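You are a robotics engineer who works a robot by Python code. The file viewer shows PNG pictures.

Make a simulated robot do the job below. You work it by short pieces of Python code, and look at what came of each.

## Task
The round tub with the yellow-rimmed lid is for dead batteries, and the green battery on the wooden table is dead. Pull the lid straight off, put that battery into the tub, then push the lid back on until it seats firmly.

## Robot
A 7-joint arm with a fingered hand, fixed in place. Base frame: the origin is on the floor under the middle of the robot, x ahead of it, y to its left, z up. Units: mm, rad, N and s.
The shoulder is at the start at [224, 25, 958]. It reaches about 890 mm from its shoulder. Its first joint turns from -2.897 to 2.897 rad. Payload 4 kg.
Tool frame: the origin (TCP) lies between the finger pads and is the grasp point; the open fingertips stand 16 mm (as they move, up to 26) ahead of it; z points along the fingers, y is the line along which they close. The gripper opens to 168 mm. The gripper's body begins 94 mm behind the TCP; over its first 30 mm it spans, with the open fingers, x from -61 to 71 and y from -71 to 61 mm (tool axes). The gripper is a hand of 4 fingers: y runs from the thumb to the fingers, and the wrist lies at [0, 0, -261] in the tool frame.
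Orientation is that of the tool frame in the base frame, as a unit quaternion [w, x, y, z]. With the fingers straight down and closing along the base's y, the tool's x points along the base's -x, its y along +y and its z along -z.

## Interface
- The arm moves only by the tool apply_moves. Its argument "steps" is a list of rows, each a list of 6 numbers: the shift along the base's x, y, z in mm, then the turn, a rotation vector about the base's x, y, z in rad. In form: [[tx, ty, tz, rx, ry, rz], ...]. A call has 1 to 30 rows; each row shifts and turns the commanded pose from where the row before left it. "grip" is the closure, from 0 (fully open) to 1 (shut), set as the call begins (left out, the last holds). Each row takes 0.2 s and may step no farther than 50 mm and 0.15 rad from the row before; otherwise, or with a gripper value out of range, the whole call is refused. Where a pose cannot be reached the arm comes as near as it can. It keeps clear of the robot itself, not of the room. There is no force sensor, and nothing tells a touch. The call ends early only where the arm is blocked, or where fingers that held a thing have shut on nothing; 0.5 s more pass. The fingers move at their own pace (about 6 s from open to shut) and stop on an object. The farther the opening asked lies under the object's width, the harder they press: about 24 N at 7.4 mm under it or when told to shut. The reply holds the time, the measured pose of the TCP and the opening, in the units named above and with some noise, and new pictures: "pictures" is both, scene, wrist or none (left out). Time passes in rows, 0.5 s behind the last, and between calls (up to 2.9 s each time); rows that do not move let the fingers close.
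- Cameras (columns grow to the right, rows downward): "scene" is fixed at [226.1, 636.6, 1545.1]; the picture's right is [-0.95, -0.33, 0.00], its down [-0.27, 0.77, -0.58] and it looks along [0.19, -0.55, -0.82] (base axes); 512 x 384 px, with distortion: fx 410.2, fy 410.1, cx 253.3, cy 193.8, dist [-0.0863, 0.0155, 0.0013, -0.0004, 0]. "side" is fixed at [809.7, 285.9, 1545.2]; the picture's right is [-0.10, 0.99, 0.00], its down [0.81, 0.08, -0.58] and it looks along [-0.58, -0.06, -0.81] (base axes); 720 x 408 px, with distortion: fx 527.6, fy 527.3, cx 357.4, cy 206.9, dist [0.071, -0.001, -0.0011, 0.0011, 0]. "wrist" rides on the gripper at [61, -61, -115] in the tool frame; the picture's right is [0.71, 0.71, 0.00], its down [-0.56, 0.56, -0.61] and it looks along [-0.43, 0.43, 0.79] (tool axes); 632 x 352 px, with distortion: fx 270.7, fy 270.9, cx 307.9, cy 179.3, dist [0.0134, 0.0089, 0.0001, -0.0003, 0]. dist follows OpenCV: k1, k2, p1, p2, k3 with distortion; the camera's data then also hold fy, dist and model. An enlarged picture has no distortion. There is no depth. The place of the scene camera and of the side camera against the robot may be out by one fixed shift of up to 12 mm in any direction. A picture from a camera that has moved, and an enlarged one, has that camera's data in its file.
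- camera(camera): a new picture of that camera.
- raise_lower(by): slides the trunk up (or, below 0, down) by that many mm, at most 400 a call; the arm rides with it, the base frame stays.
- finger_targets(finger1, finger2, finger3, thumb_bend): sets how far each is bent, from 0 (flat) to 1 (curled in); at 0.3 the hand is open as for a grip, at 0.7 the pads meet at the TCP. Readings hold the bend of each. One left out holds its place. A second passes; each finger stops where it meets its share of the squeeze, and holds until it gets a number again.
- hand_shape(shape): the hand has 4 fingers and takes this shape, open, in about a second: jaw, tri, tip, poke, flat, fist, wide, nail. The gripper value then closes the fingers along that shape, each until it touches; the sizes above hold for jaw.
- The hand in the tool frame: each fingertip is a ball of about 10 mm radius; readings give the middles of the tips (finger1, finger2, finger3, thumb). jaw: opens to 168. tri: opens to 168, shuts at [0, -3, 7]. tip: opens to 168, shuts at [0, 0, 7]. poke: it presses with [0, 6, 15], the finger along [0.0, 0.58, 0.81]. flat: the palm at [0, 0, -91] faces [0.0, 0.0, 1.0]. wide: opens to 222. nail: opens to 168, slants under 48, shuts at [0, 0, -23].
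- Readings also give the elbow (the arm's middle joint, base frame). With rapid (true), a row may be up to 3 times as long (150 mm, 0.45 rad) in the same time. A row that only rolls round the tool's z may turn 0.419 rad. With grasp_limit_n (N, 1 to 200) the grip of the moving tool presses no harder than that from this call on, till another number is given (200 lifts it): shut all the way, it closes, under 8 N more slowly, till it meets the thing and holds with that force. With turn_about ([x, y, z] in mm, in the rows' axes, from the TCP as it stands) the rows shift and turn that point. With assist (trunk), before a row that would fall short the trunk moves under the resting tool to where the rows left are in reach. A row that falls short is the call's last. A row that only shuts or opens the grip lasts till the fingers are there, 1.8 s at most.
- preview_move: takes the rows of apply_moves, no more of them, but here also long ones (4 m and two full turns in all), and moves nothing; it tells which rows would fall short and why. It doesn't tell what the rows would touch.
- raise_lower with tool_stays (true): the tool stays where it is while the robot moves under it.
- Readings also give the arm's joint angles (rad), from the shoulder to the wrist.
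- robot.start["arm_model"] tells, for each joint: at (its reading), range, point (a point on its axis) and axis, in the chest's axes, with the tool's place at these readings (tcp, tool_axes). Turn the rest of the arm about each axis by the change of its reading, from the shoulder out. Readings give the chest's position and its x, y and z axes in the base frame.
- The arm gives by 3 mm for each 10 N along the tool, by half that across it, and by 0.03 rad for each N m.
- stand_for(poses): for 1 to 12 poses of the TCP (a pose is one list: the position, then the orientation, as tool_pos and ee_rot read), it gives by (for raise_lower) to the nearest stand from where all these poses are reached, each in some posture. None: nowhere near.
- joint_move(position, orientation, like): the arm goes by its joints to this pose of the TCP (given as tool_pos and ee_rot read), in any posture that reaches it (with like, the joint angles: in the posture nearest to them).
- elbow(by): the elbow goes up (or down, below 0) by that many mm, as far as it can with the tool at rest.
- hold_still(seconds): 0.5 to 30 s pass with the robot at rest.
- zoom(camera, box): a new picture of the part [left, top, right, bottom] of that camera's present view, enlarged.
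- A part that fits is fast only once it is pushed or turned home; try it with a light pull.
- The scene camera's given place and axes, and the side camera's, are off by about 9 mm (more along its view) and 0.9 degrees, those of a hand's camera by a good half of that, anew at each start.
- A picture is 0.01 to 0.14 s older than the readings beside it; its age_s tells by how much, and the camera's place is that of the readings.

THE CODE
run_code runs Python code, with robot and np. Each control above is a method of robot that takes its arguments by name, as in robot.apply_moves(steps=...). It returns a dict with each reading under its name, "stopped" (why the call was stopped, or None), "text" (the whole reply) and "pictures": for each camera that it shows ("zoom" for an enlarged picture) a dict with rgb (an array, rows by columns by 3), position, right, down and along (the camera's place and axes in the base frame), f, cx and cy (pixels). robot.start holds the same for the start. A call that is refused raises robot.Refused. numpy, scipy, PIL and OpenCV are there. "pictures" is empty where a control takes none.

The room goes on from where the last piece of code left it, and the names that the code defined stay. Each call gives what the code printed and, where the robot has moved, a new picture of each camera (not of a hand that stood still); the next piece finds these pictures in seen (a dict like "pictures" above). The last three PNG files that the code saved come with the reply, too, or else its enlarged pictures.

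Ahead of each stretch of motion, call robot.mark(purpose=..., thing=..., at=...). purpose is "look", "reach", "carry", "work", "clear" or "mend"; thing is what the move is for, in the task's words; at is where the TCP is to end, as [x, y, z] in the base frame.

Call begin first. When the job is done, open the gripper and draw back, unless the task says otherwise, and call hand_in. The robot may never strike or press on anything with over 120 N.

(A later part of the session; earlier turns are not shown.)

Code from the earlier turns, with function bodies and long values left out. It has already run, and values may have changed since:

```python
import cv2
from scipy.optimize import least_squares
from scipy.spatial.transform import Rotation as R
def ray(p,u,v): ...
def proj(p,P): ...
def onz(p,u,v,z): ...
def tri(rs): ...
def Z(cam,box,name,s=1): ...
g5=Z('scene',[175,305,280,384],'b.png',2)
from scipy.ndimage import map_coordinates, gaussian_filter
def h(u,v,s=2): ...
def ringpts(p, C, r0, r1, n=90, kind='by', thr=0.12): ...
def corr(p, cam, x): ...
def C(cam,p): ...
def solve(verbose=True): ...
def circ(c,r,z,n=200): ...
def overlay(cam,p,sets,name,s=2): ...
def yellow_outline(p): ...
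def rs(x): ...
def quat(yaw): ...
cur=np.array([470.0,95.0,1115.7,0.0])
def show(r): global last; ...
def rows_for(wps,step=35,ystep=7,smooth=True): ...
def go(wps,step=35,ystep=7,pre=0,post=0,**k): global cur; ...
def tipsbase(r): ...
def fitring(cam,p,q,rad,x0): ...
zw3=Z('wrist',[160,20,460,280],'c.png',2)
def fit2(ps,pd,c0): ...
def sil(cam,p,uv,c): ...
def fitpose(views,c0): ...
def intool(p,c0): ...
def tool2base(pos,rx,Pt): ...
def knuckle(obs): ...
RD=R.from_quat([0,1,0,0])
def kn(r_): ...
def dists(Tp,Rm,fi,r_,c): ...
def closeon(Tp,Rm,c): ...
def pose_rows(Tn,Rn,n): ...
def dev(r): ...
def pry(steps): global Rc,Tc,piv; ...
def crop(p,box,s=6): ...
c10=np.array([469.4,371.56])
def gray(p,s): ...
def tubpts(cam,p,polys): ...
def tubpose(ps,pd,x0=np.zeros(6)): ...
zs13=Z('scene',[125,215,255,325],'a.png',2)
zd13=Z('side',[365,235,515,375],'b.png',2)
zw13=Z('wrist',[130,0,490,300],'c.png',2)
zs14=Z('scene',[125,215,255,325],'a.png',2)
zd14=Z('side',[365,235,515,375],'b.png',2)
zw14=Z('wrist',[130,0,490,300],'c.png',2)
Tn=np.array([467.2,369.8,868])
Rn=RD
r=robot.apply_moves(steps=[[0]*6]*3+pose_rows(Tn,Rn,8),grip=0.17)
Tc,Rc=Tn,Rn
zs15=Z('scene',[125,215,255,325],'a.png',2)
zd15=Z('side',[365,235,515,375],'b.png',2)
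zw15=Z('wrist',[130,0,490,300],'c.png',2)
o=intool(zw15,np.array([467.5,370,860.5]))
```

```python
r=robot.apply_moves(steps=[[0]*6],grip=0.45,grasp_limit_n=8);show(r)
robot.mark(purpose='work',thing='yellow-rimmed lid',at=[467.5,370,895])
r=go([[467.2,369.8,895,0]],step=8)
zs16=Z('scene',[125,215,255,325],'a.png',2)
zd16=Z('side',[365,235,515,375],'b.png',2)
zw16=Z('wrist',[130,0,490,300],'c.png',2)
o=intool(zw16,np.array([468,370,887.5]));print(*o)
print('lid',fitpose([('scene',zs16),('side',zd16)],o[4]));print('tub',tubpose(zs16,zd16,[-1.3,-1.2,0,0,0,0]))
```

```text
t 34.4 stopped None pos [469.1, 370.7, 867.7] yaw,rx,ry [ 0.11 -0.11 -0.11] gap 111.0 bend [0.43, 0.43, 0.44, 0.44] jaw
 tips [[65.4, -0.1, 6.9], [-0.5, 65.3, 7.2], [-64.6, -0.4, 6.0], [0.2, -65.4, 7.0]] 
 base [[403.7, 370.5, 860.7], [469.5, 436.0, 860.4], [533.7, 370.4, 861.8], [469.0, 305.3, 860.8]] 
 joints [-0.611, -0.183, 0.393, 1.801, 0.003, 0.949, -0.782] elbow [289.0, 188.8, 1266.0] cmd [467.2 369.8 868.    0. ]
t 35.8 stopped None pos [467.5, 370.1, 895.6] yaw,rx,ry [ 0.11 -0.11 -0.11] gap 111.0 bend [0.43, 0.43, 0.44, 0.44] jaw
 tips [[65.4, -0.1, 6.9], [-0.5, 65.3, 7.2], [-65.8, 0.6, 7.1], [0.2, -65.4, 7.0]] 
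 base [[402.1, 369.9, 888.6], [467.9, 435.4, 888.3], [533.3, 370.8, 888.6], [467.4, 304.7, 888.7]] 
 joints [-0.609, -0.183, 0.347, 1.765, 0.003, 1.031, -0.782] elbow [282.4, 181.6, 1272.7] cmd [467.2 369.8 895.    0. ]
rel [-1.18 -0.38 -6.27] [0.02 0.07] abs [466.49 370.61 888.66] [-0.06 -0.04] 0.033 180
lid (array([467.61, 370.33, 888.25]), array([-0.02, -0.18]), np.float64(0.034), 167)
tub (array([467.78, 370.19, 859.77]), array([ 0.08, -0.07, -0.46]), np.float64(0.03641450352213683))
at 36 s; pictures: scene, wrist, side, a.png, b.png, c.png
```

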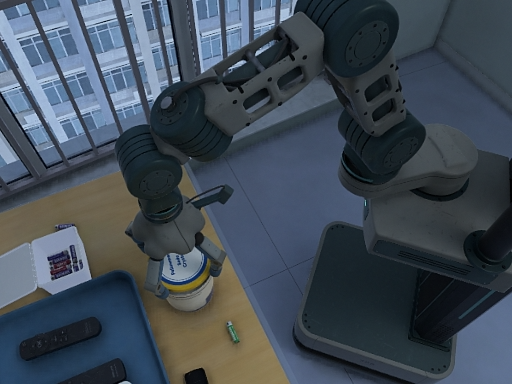

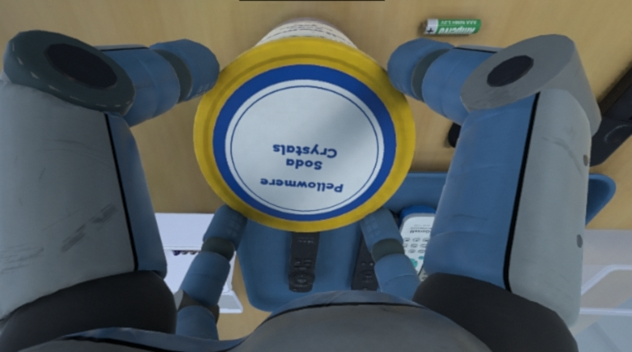

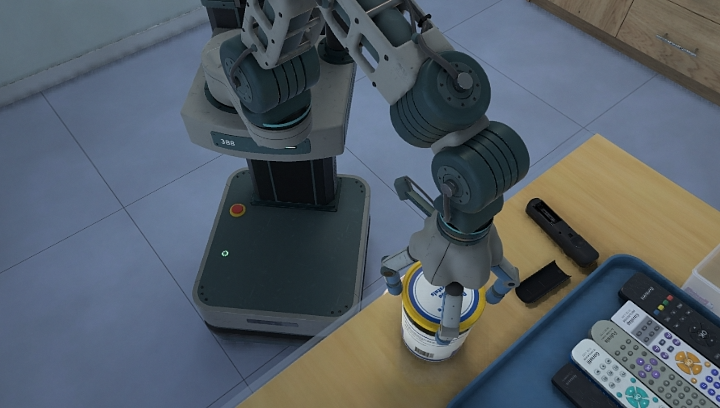

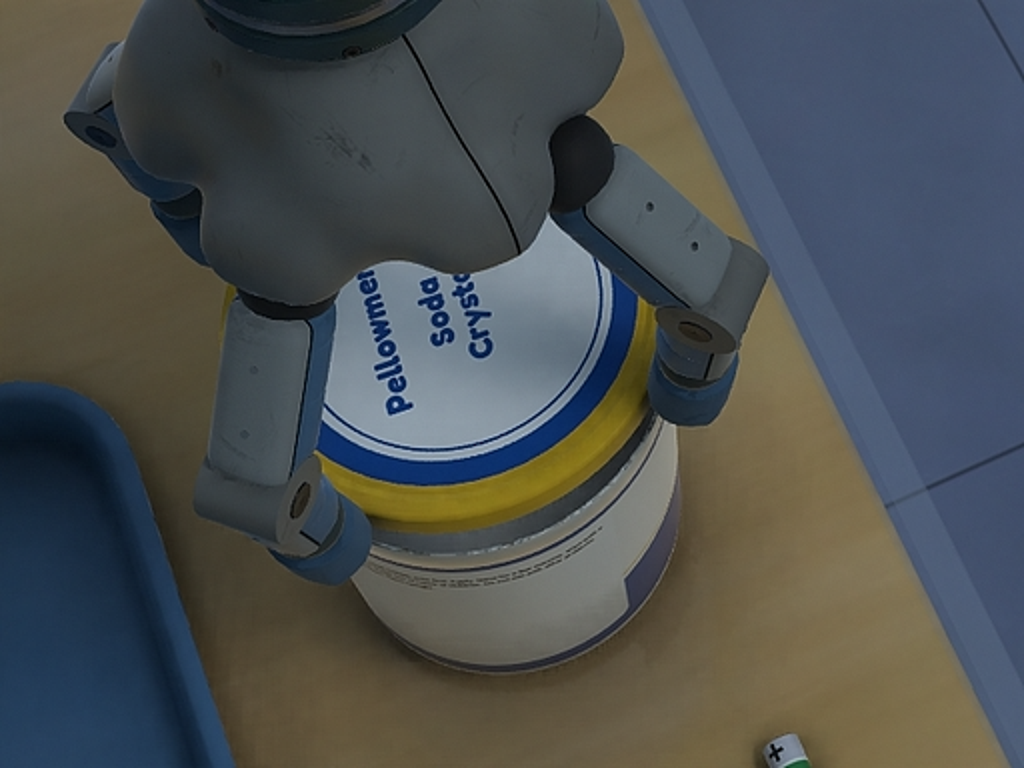

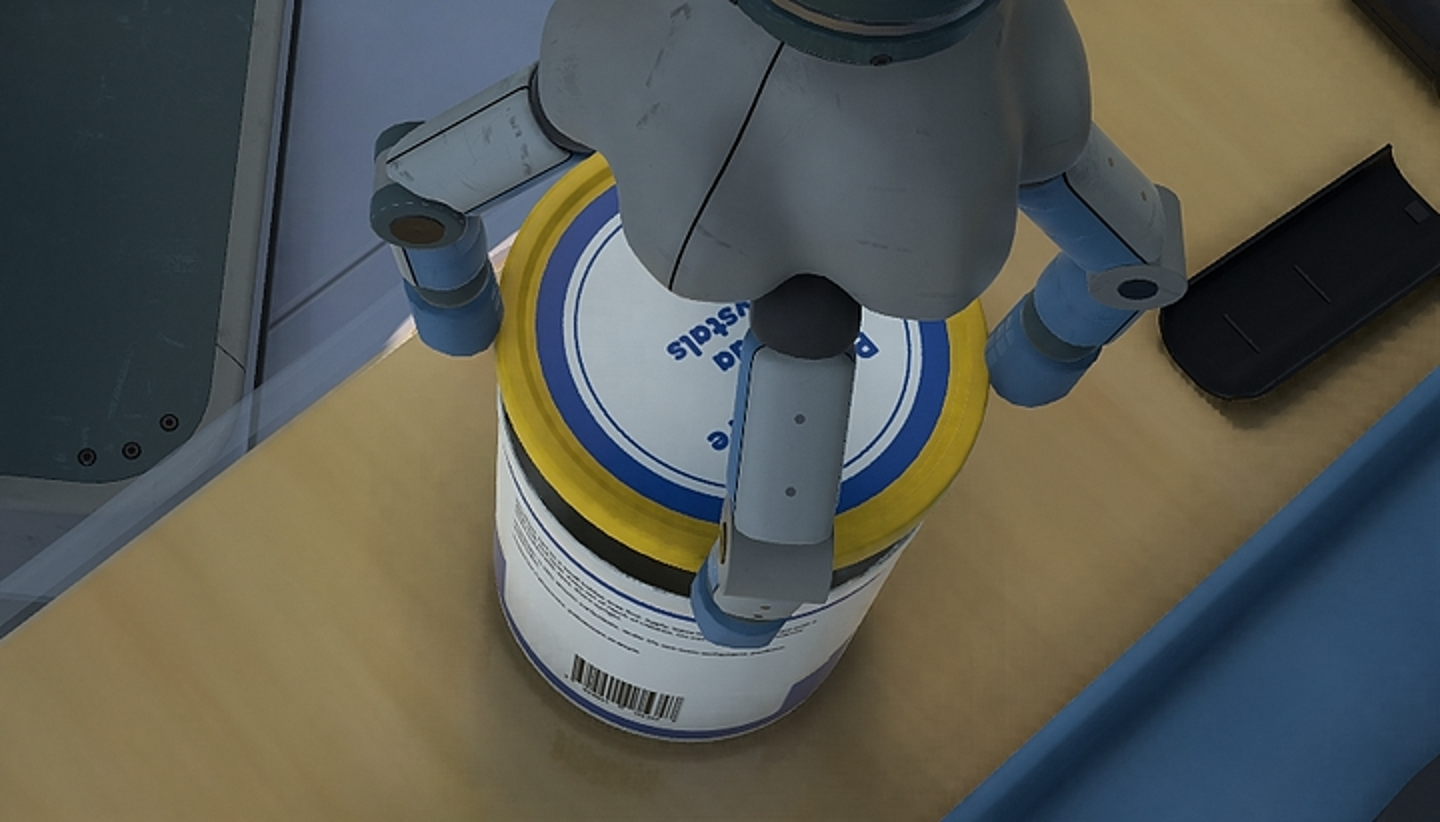

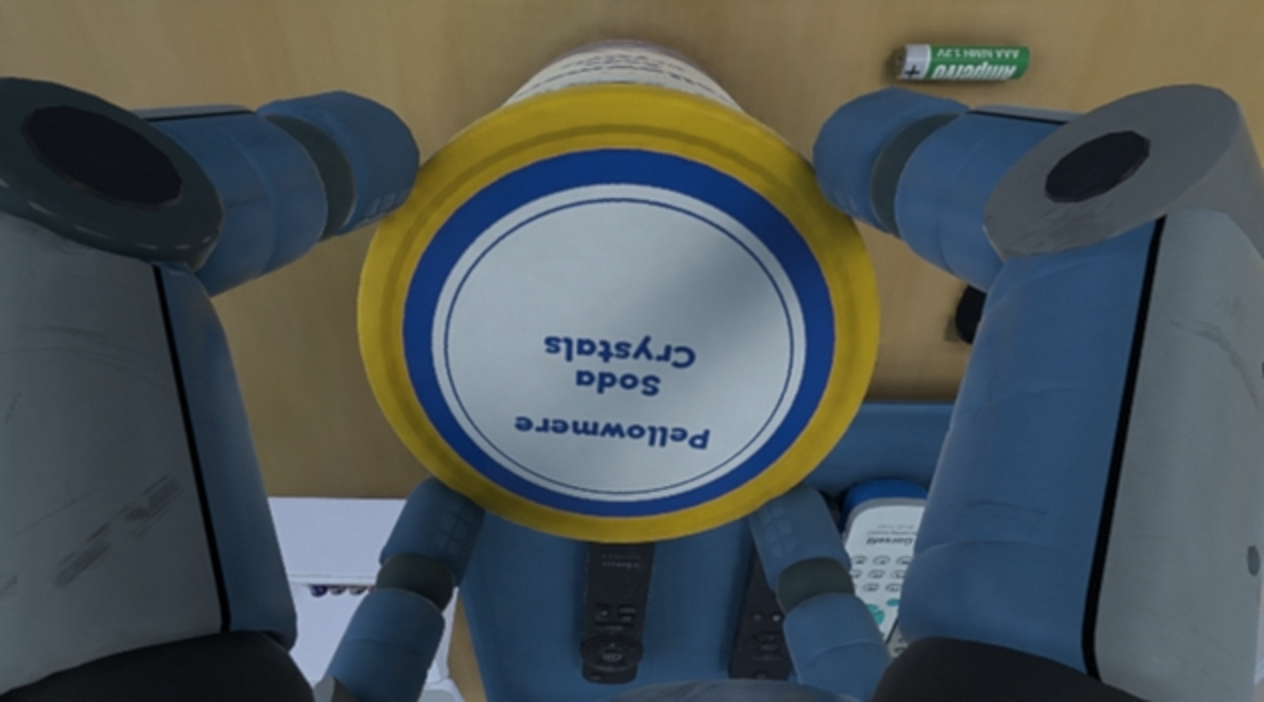

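```python
bw=Z('wrist',[400,0,505,58],'a.png',2)
bs=Z('scene',[190,300,276,364],'b.png',2)
def green(p):
    im=gaussian_filter(p['rgb'].astype(float),(0.7,0.7,0))
    m=(((im[...,1]-im[...,0])/(im[...,1]+im[...,0]+10))>0.10)&(im[...,1]>im[...,2]*1.05)
    m=cv2.morphologyEx(m.astype(np.uint8),cv2.MORPH_CLOSE,np.ones((15,15),np.uint8))
    cs,_=cv2.findContours(m,cv2.RETR_EXTERNAL,cv2.CHAIN_APPROX_NONE)
    return cv2.boxPoints(cv2.minAreaRect(max(cs,key=cv2.contourArea)))
for p in(bw,bs):print(green(p)*2)
print(tri([ray(C('wrist',bw),*green(bw).mean(0)),ray(C('scene',bs),*green(bs).mean(0))]))
print(tri([ray(C('wrist',zw16),*h(913,71)),ray(C('wrist',zw3),*h(970,51)),ray(C('scene',g5),*h(517,179))]))
```

```text
[[423.98 396.  ]
 [425.48 230.81]
 [972.44 235.79]
 [970.94 400.97]]
[[444.14 312.82]
 [501.86 287.18]
 [589.44 484.25]
 [531.73 509.9 ]]
(array([350.08, 426.79, 760.8 ]), [0.9, 0.9])
(array([367.42, 412.94, 760.86]), [1.1, 0.8, 0.4])
at 36 s; pictures: a.png, b.png
```

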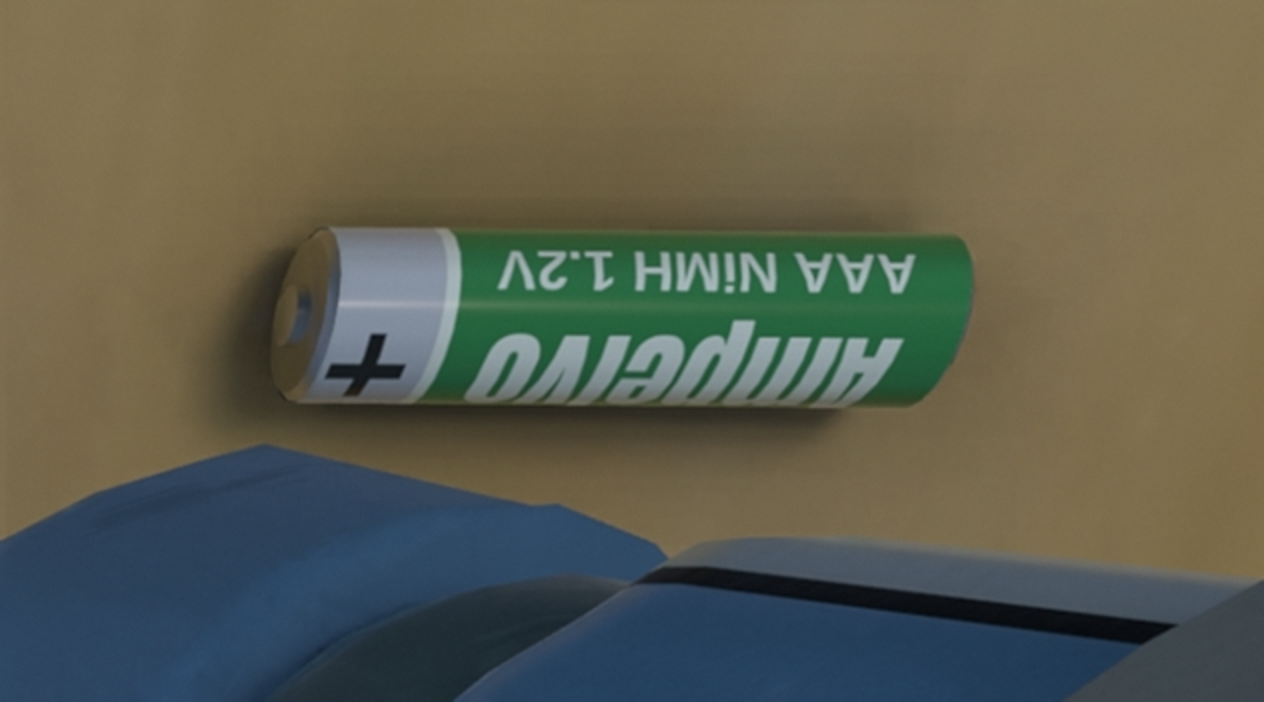

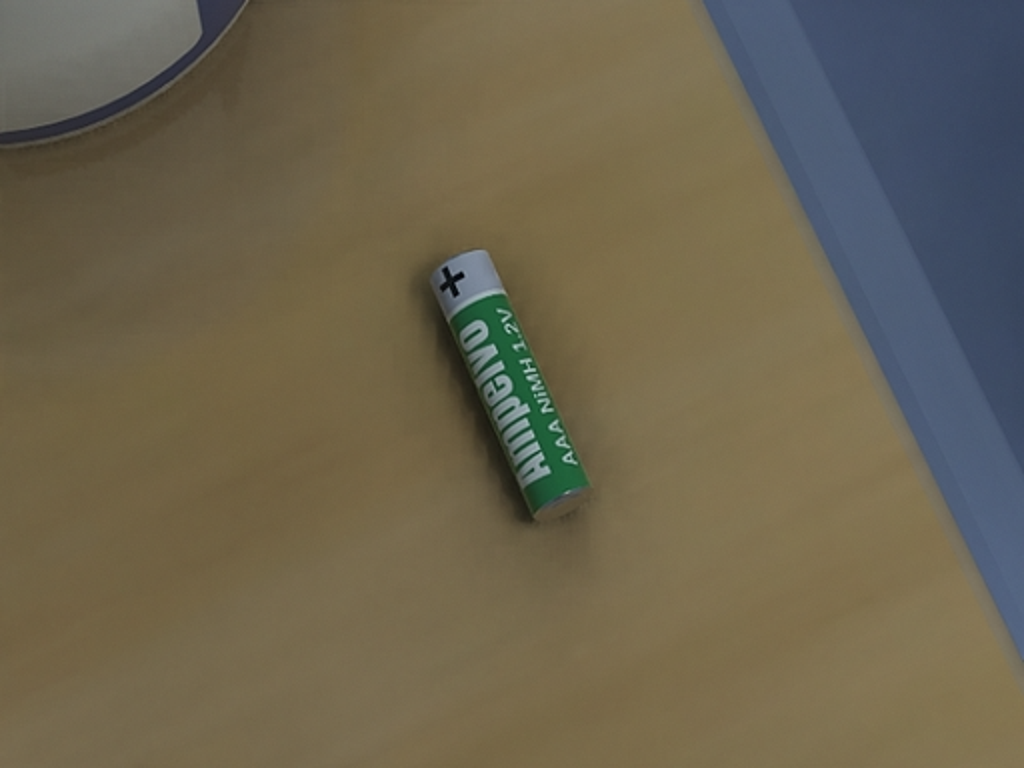

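```python
robot.mark(purpose='carry',thing='yellow-rimmed lid',at=[577,258,767])
r=go([[560,275,890,0],[577,258,840,0],[577,258,767,0]],step=28)
zs17=Z('scene',[105,165,255,325],'a.png',2)
zd17=Z('side',[290,245,515,408],'b.png',2)
zw17=Z('wrist',[130,0,490,300],'c.png',2)
o=intool(zw17,np.array([577,258,760.5]));print(*o)
```

```text
t 38.3 stopped None pos [578.6, 259.3, 766.6] yaw,rx,ry [ 0.11 -0.11 -0.  ] gap 111.0 bend [0.43, 0.43, 0.44, 0.44] jaw
 tips [[65.4, -0.1, 6.9], [-0.5, 65.3, 7.2], [-65.8, 0.6, 7.1], [0.2, -65.4, 7.0]] 
 base [[513.2, 259.1, 759.7], [579.0, 324.6, 759.3], [644.4, 260.0, 759.5], [578.5, 193.9, 759.7]] 
 joints [-0.379, -0.122, 0.695, 1.712, 0.002, 0.737, -1.075] elbow [385.1, 152.7, 1216.8] cmd [577. 258. 767.   0.]
rel [-1.17 -0.36 -6.28] [0.02 0.06] abs [577.2  259.05 761.23] [-0.21  0.12] 0.033 180
at 38 s; pictures: scene, wrist, side, a.png, b.png, c.png
```

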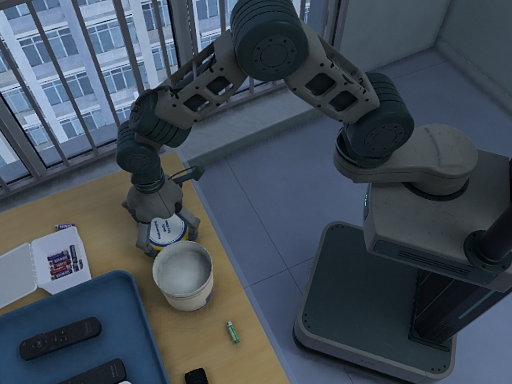

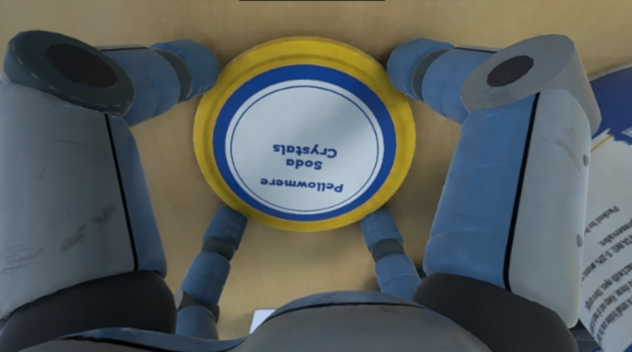

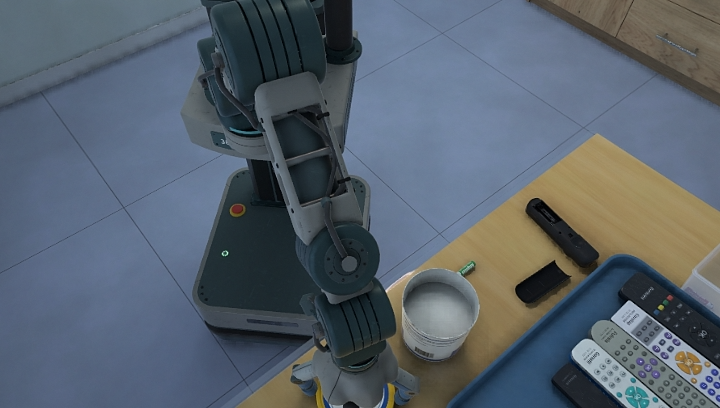

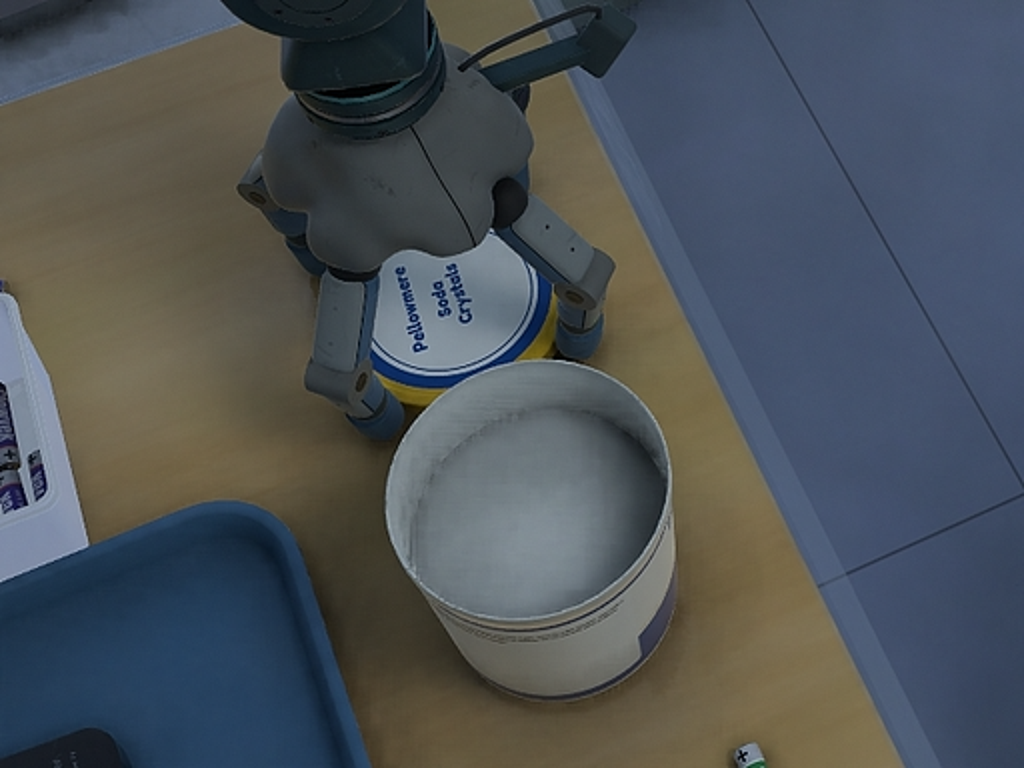

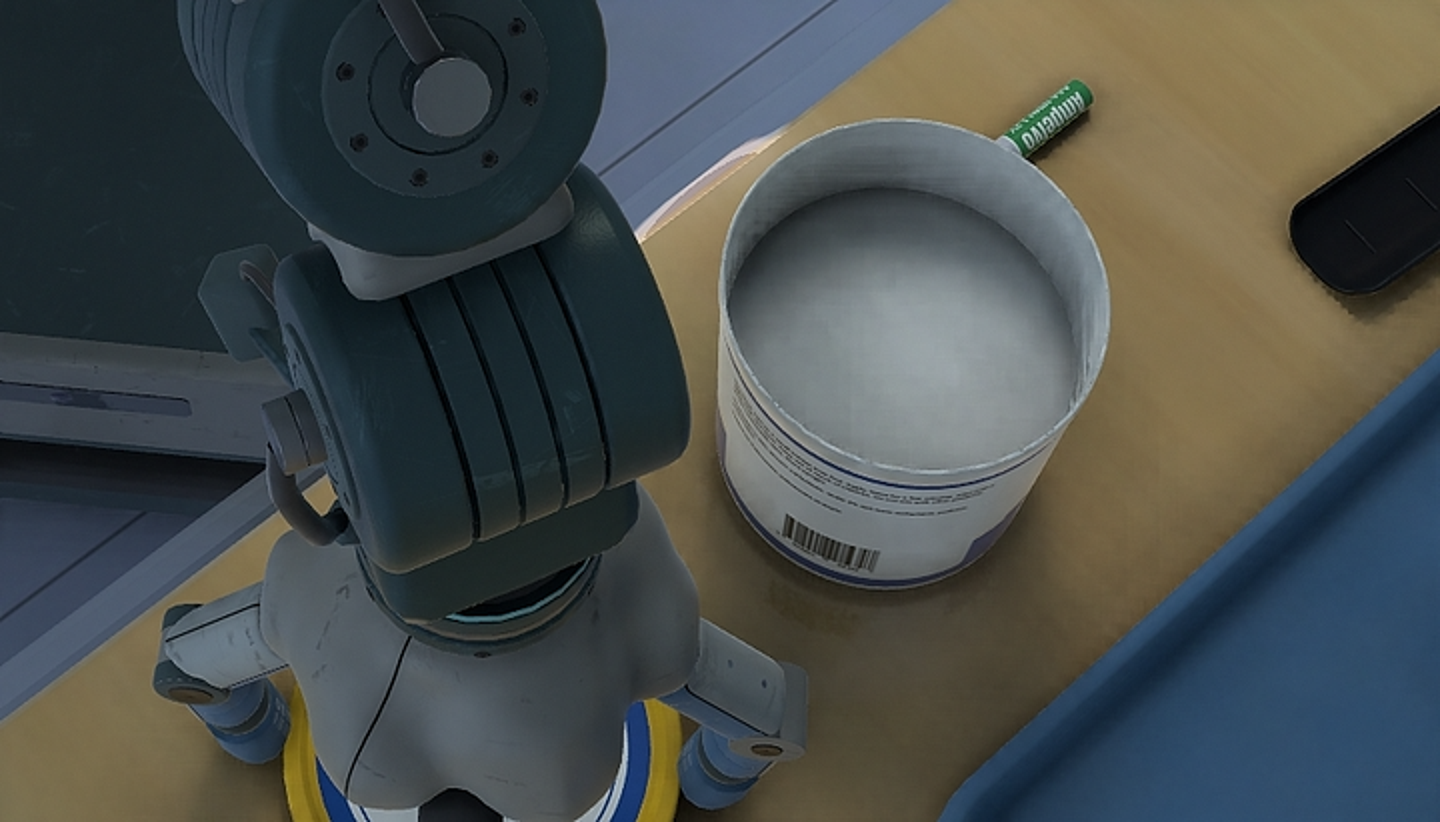

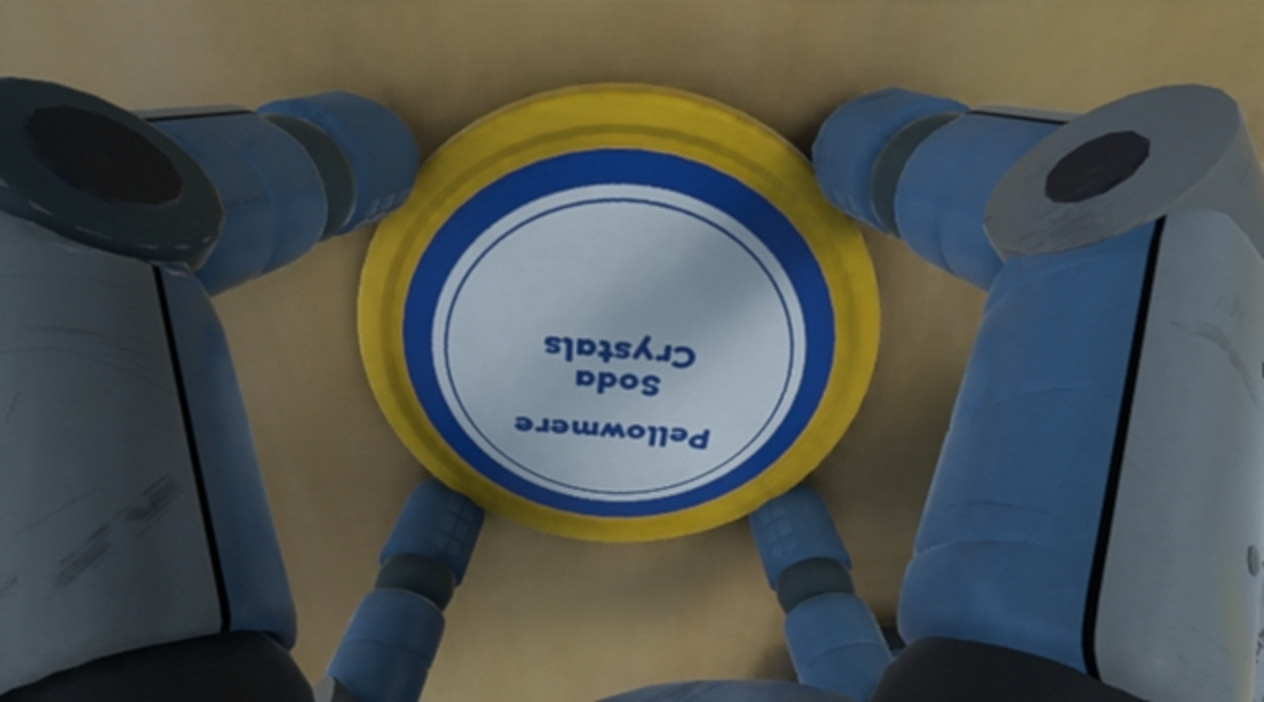

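```python
zb=755.6
e1=onz(C('wrist',bw),*h(305,315),zb);e2=onz(C('wrist',bw),*h(934,321),zb)
s1=onz(C('scene',bs),*h(460,266),zb);s2=onz(C('scene',bs),*h(561,502),zb)
print(e1,e2,s1,s2,(e1+e2)/2,(s1+s2)/2,np.degrees(np.arctan2(*(e1-e2)[1::-1])),np.degrees(np.arctan2(*(s1-s2)[1::-1])),np.linalg.norm(e1-e2))
robot.mark(purpose='clear',thing='yellow-rimmed lid',at=[577,258,767])
r=robot.apply_moves(steps=[[0]*6],grip=0.2);show(r)
robot.mark(purpose='reach',thing='green battery',at=[351,425.5,767])
r=go([[577,258,900,0],[351,425.5,900,2],[351,425.5,825,2]],step=30,grip=0.756,grasp_limit_n=10)
zs18=Z('scene',[140,250,300,370],'a.png',2)
zd18=Z('side',[380,190,560,340],'b.png',2)
zw18=Z('wrist',[160,20,460,280],'c.png',2)
```

```text
[367.17 409.68 755.6 ] [336.74 440.26 755.6 ] [368.34 408.83 755.6 ] [339.15 438.72 755.6 ] [351.96 424.97 755.6 ] [353.74 423.77 755.6 ] -45.13552782371244 -45.671476877888125 43.14709389206261
t 39.3 stopped None pos [578.6, 259.5, 767.0] yaw,rx,ry [ 0.11 -0.11 -0.  ] gap 134.8 bend [0.38, 0.38, 0.38, 0.38] jaw
 tips [[77.1, 0.7, 7.3], [-0.2, 76.8, 6.8], [-76.8, -0.4, 7.3], [-0.1, -76.0, 6.4]] 
 base [[501.5, 260.0, 759.7], [578.6, 336.3, 760.0], [655.4, 259.2, 759.7], [578.9, 183.5, 760.8]] 
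 joints [-0.379, -0.122, 0.693, 1.714, 0.002, 0.737, -1.075] elbow [385.1, 152.7, 1216.8] cmd [577. 258. 767.   0.]
t 43.1 stopped None pos [352.5, 423.7, 823.6] yaw,rx,ry [ 1.83  0.   -0.11] gap 39.5 bend [0.6, 0.6, 0.6, 0.61] jaw
 tips [[30.0, 0.3, 7.6], [-0.8, 29.9, 7.7], [-30.5, 0.5, 7.5], [-0.1, -30.5, 6.8]] 
 base [[322.5, 423.0, 815.9], [352.4, 453.6, 815.9], [383.0, 425.2, 816.2], [353.6, 393.2, 816.8]] 
 joints [-0.798, -0.251, 0.375, 2.005, 0.002, 0.761, -0.555] elbow [238.1, 230.2, 1267.0] cmd [351.  425.5 825.    2. ]
at 43 s; pictures: scene, wrist, side, a.png, b.png, c.png
```

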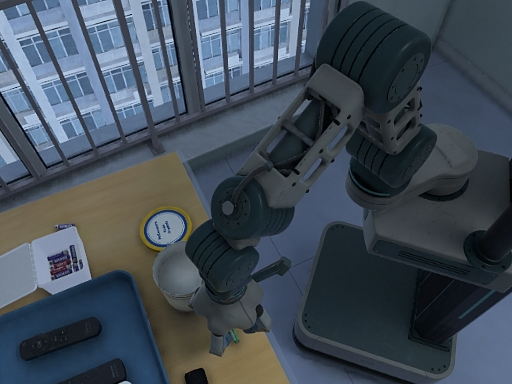

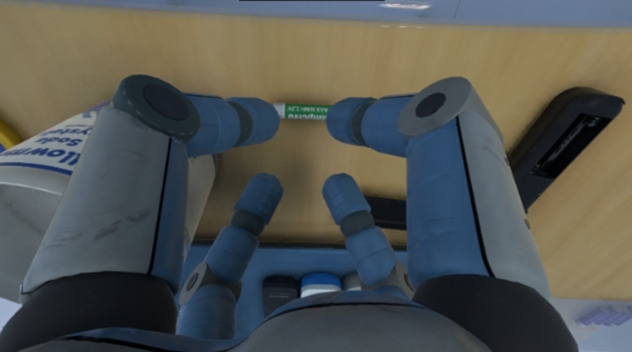

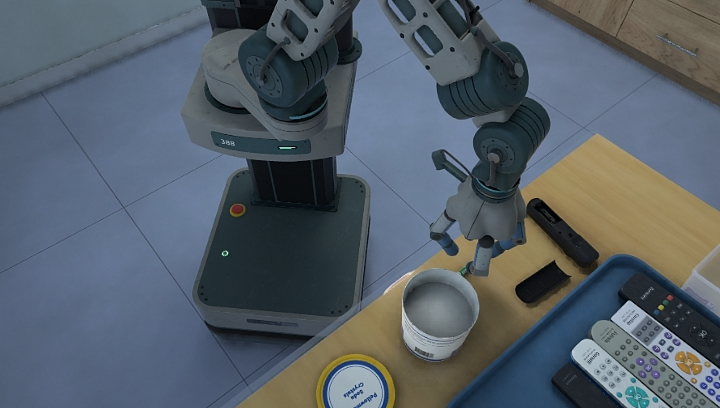

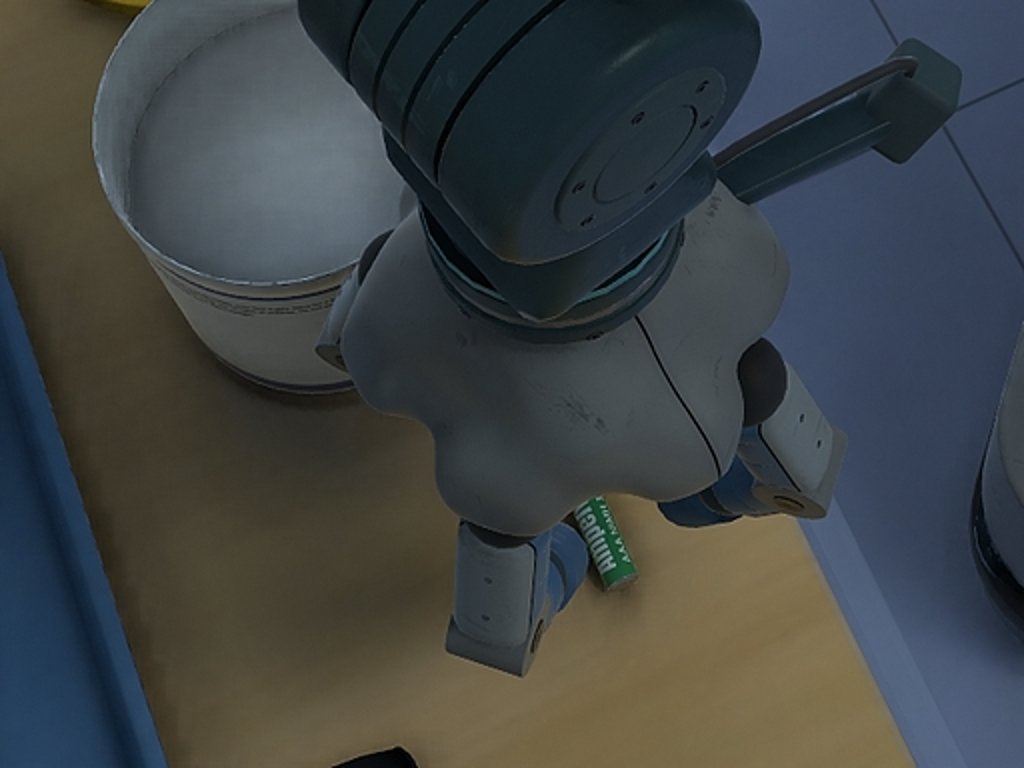

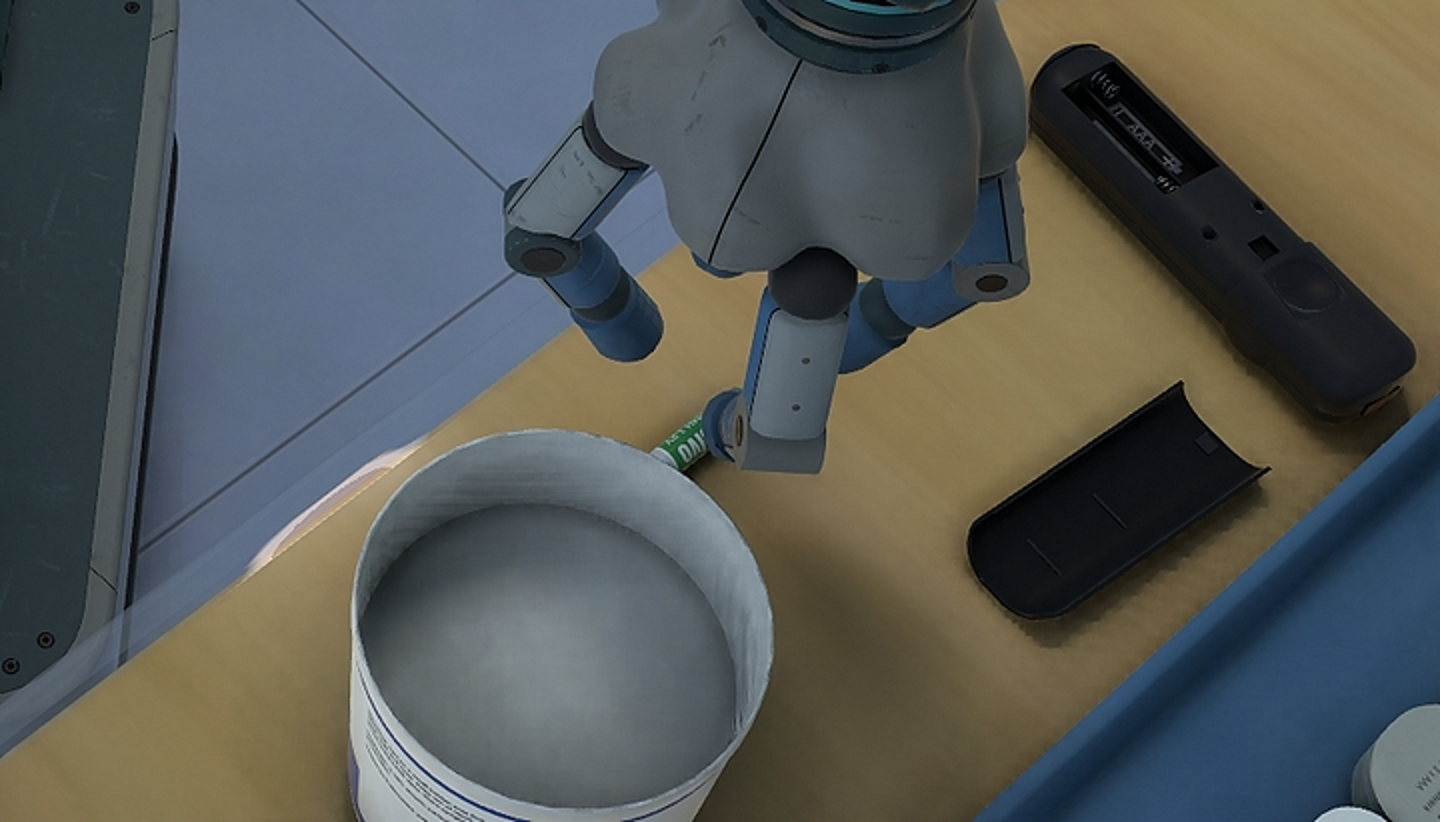

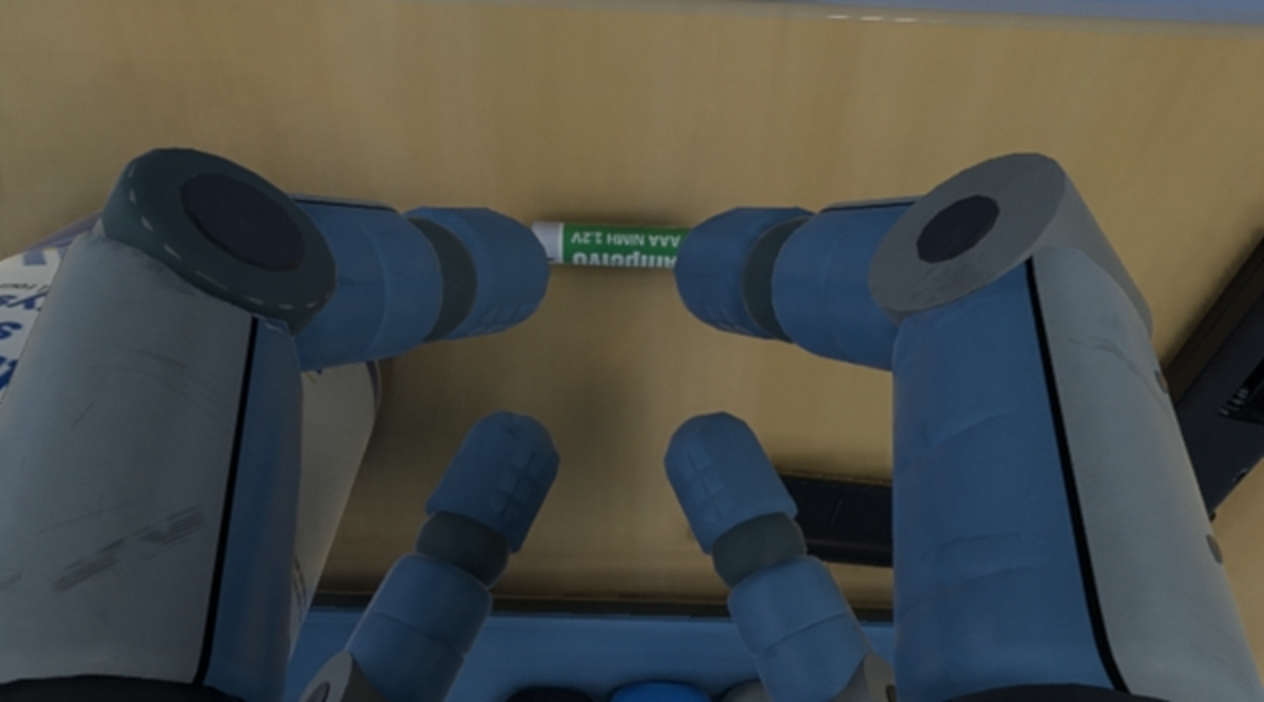

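```python
pp=C('wrist',zw18)
a1=onz(pp,*h(562,243),zb);a2=onz(pp,*h(672,247),zb);dv=(a2-a1)/np.linalg.norm(a2-a1)
print(a1,a2,dv,'centre',a1+dv*12.4, 'cam',zw18['position'])
for cam,p in(('scene',zs18),('side',zd18),('wrist',zw18)): print(cam,(proj(C(cam,p),tipsbase(r))+.5)*2-.5)
print('f2 knuckle',tri([ray(C('side',zd18),*h(991,283)),ray(C('scene',zs18),*h(537,637))]),'f1 knuckle',tri([ray(C('wrist',zw18),*h(958,228)),ray(C('scene',zs18),*h(783,502))]))
def tb(pos,yaw,Pt): return np.array(pos)+(R.from_euler('z',yaw,degrees=True)*RD).apply(Pt)
obs=[('side',zd18,(0,1),(-1,0),(991,283)),('scene',zs18,(0,1),(1,0),(537,637)),('scene',zs18,(1,0),(0,1),(783,502)),('wrist',zw18,(1,0),(0,-1),(958,228)),('side',zd18,(-1,0),(0,-1),(739,430))]
s=least_squares(lambda x:np.concatenate([proj(C(cm,p),tb(r['tool_pos'],1.9,[d[0]*x[0]+g[0]*x[2],d[1]*x[0]+g[1]*x[2],x[1]]))[0]-h(*uv) for cm,p,d,g,uv in obs]),[65,-45,11]);print('knuckle',s.x,s.fun)
def fitcirc(obs,x0):
    s=least_squares(lambda x:[np.linalg.norm(onz(C(cm,p),*h(*uv),x[2])[:2]-x[:2])-x[3] for cm,p,uvs in obs for uv in uvs],x0);return s.x,np.std(s.fun)
print('rim',fitcirc([('scene',zs17,[(386,497),(545,360),(673,480),(520,620),(420,415),(640,397),(420,590),(630,574)]),('side',zd18,[(352,615),(540,429),(773,640),(590,810),(400,486),(700,486),(420,747),(730,757)])],[468,370,857,54]))
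print('fill',fitcirc([('scene',zs17,[(413,520),(440,458),(490,420),(550,407),(610,420),(655,460)]),('side',zd18,[(365,610),(400,552),(460,514),(530,504),(600,517),(680,570),(725,640),(735,700)])],[468,370,827,52]))
zs19=Z('scene',[125,195,215,260],'a.png',2)
zd19=Z('side',[300,345,410,408],'b.png',2)
print('lid',fit2(zs19,zd19,np.array([577.5,258.5,757.5])))
```

```text
[363.17 412.83 755.6 ] [342.43 433.6  755.6 ] [-0.71  0.71  0.  ] centre [354.41 421.61 755.6 ] cam [293.6 362.3 940.2]
scene [[689.21 488.96]
 [551.15 557.15]
 [488.66 425.14]
 [623.88 355.21]]
side [[723.67 248.93]
 [831.3  342.79]
 [736.91 425.01]
 [624.88 327.31]]
wrist [[731.62 274.8 ]
 [709.79 452.95]
 [519.94 453.43]
 [497.23 273.11]]
f2 knuckle (array([345.88, 487.07, 849.91]), [5.8, 5.8]) f1 knuckle (array([291.7 , 425.73, 844.57]), [2.4, 2.4])
knuckle [ 61.98 -43.98  10.57] [-0.9  -0.09  0.97 -0.84  3.83  0.23 -0.36  0.58 -0.95  0.22]
rim (array([467.51, 370.43, 857.19,  54.73]), np.float64(0.49697791195899016))
fill (array([468.53, 369.73, 822.03,  51.18]), np.float64(0.3014838958445091))
lid (array([576.62, 259.43, 758.61]), np.float64(0.06733242855266042), 270)
at 43 s; pictures: a.png, b.png
```

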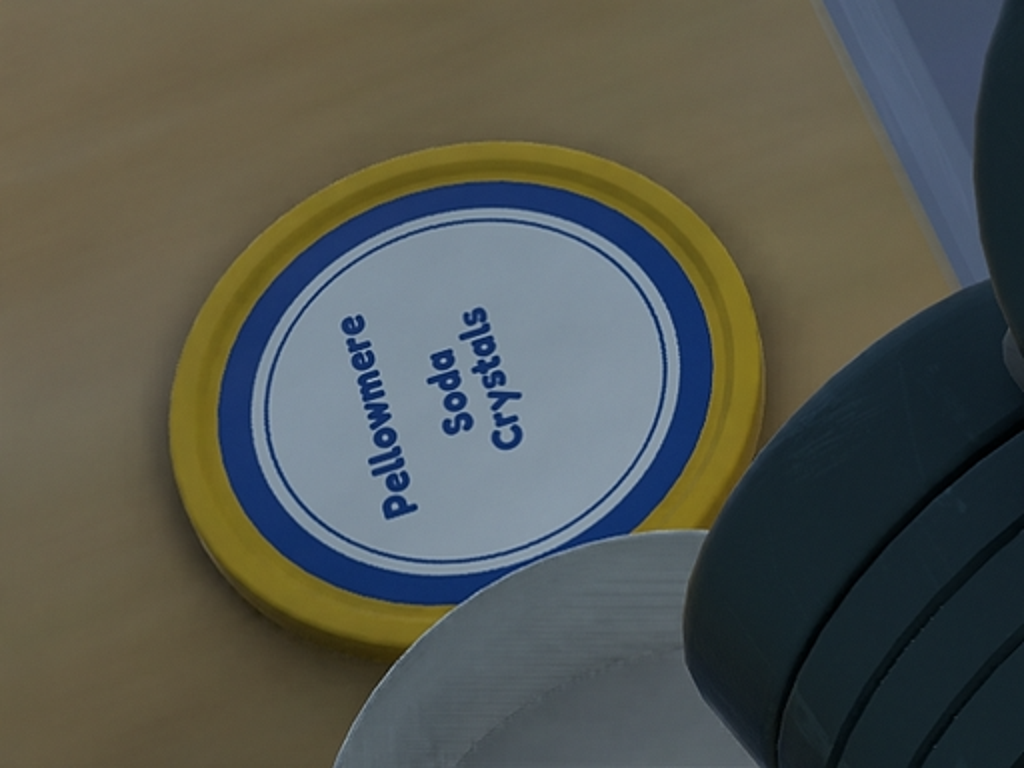

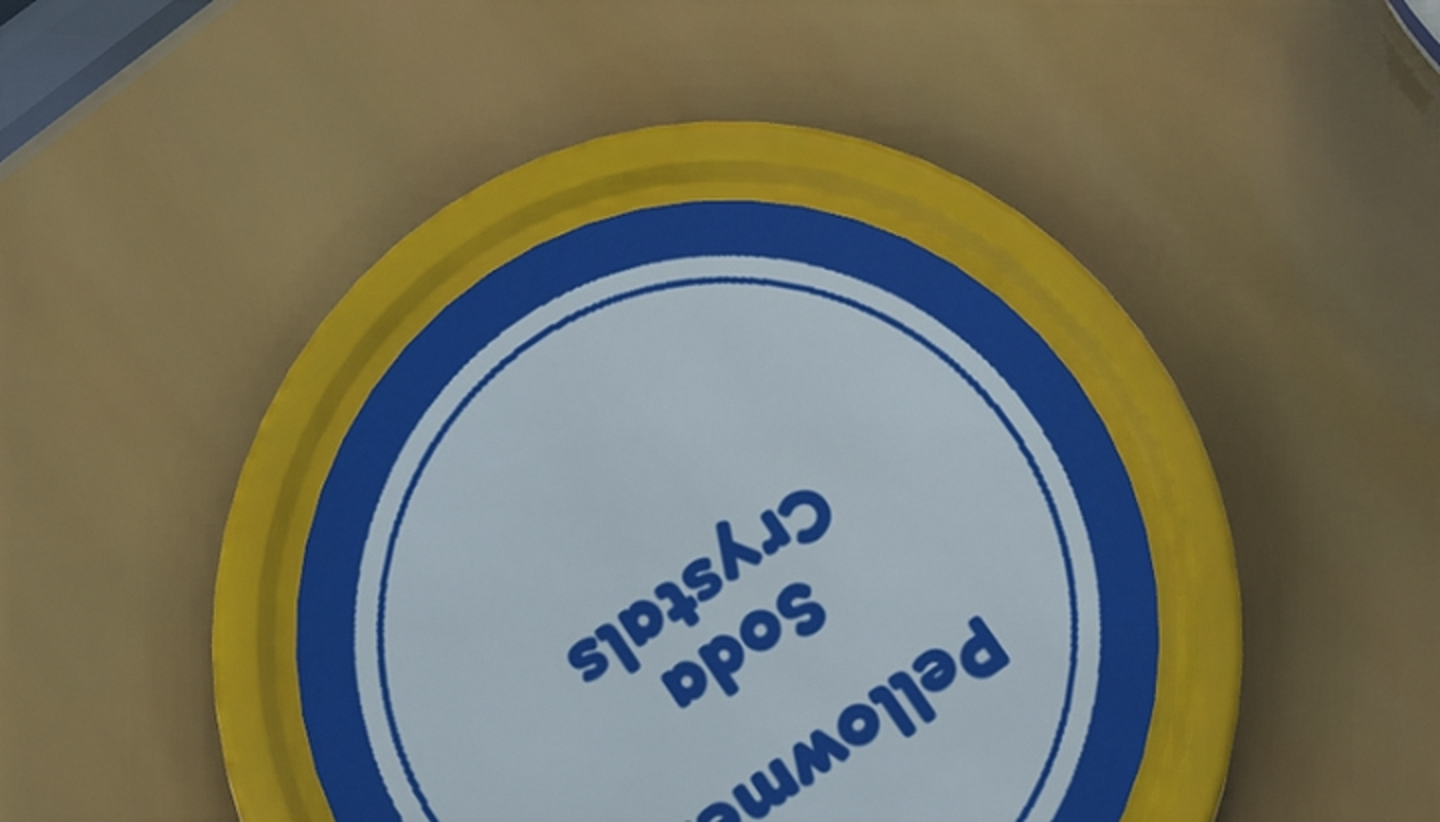

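```python
robot.mark(purpose='reach',thing='green battery',at=[352,424.6,766.5])
r=go([[351.7,424.9,766.5,1]],step=16)
zw20=Z('wrist',[235,110,375,190],'a.png',2)
r=robot.apply_moves(steps=[[0]*6],grip=1.0,grasp_limit_n=5);show(r)
zw21=Z('wrist',[235,110,375,190],'b.png',2)
zd21=Z('side',[420,225,520,305],'c.png',2)
```

```text
t 44.6 stopped None pos [351.8, 425.0, 767.3] yaw,rx,ry [ 0.92 -0.23 -0.  ] gap 39.5 bend [0.6, 0.6, 0.6, 0.61] jaw
 tips [[30.0, 0.3, 7.6], [-0.8, 29.9, 7.7], [-30.5, 0.5, 7.5], [-0.1, -30.5, 6.8]] 
 base [[321.8, 424.8, 759.7], [352.1, 454.9, 759.5], [382.3, 426.0, 759.8], [352.4, 394.5, 760.6]] 
 joints [-0.796, -0.253, 0.529, 2.016, 0.002, 0.597, -0.538] elbow [258.6, 260.4, 1247.0] cmd [351.7 424.9 766.5   1. ]
t 46.3 stopped None pos [351.8, 425.0, 767.5] yaw,rx,ry [ 0.92 -0.23 -0.  ] gap 10.0 bend [0.67, 0.67, 0.67, 0.68] jaw
 tips [[14.7, -0.1, 6.6], [0.2, 16.1, 5.6], [-16.5, -0.2, 7.8], [0.1, -13.8, 7.0]] 
 base [[337.1, 424.6, 760.9], [351.3, 441.1, 761.8], [368.3, 425.0, 759.7], [351.9, 411.2, 760.6]] 
 joints [-0.796, -0.253, 0.529, 2.016, 0.002, 0.599, -0.539] elbow [258.6, 260.4, 1247.0] cmd [351.7 424.9 766.5   1. ]
at 46 s; pictures: scene, wrist, side, a.png, b.png, c.png
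```

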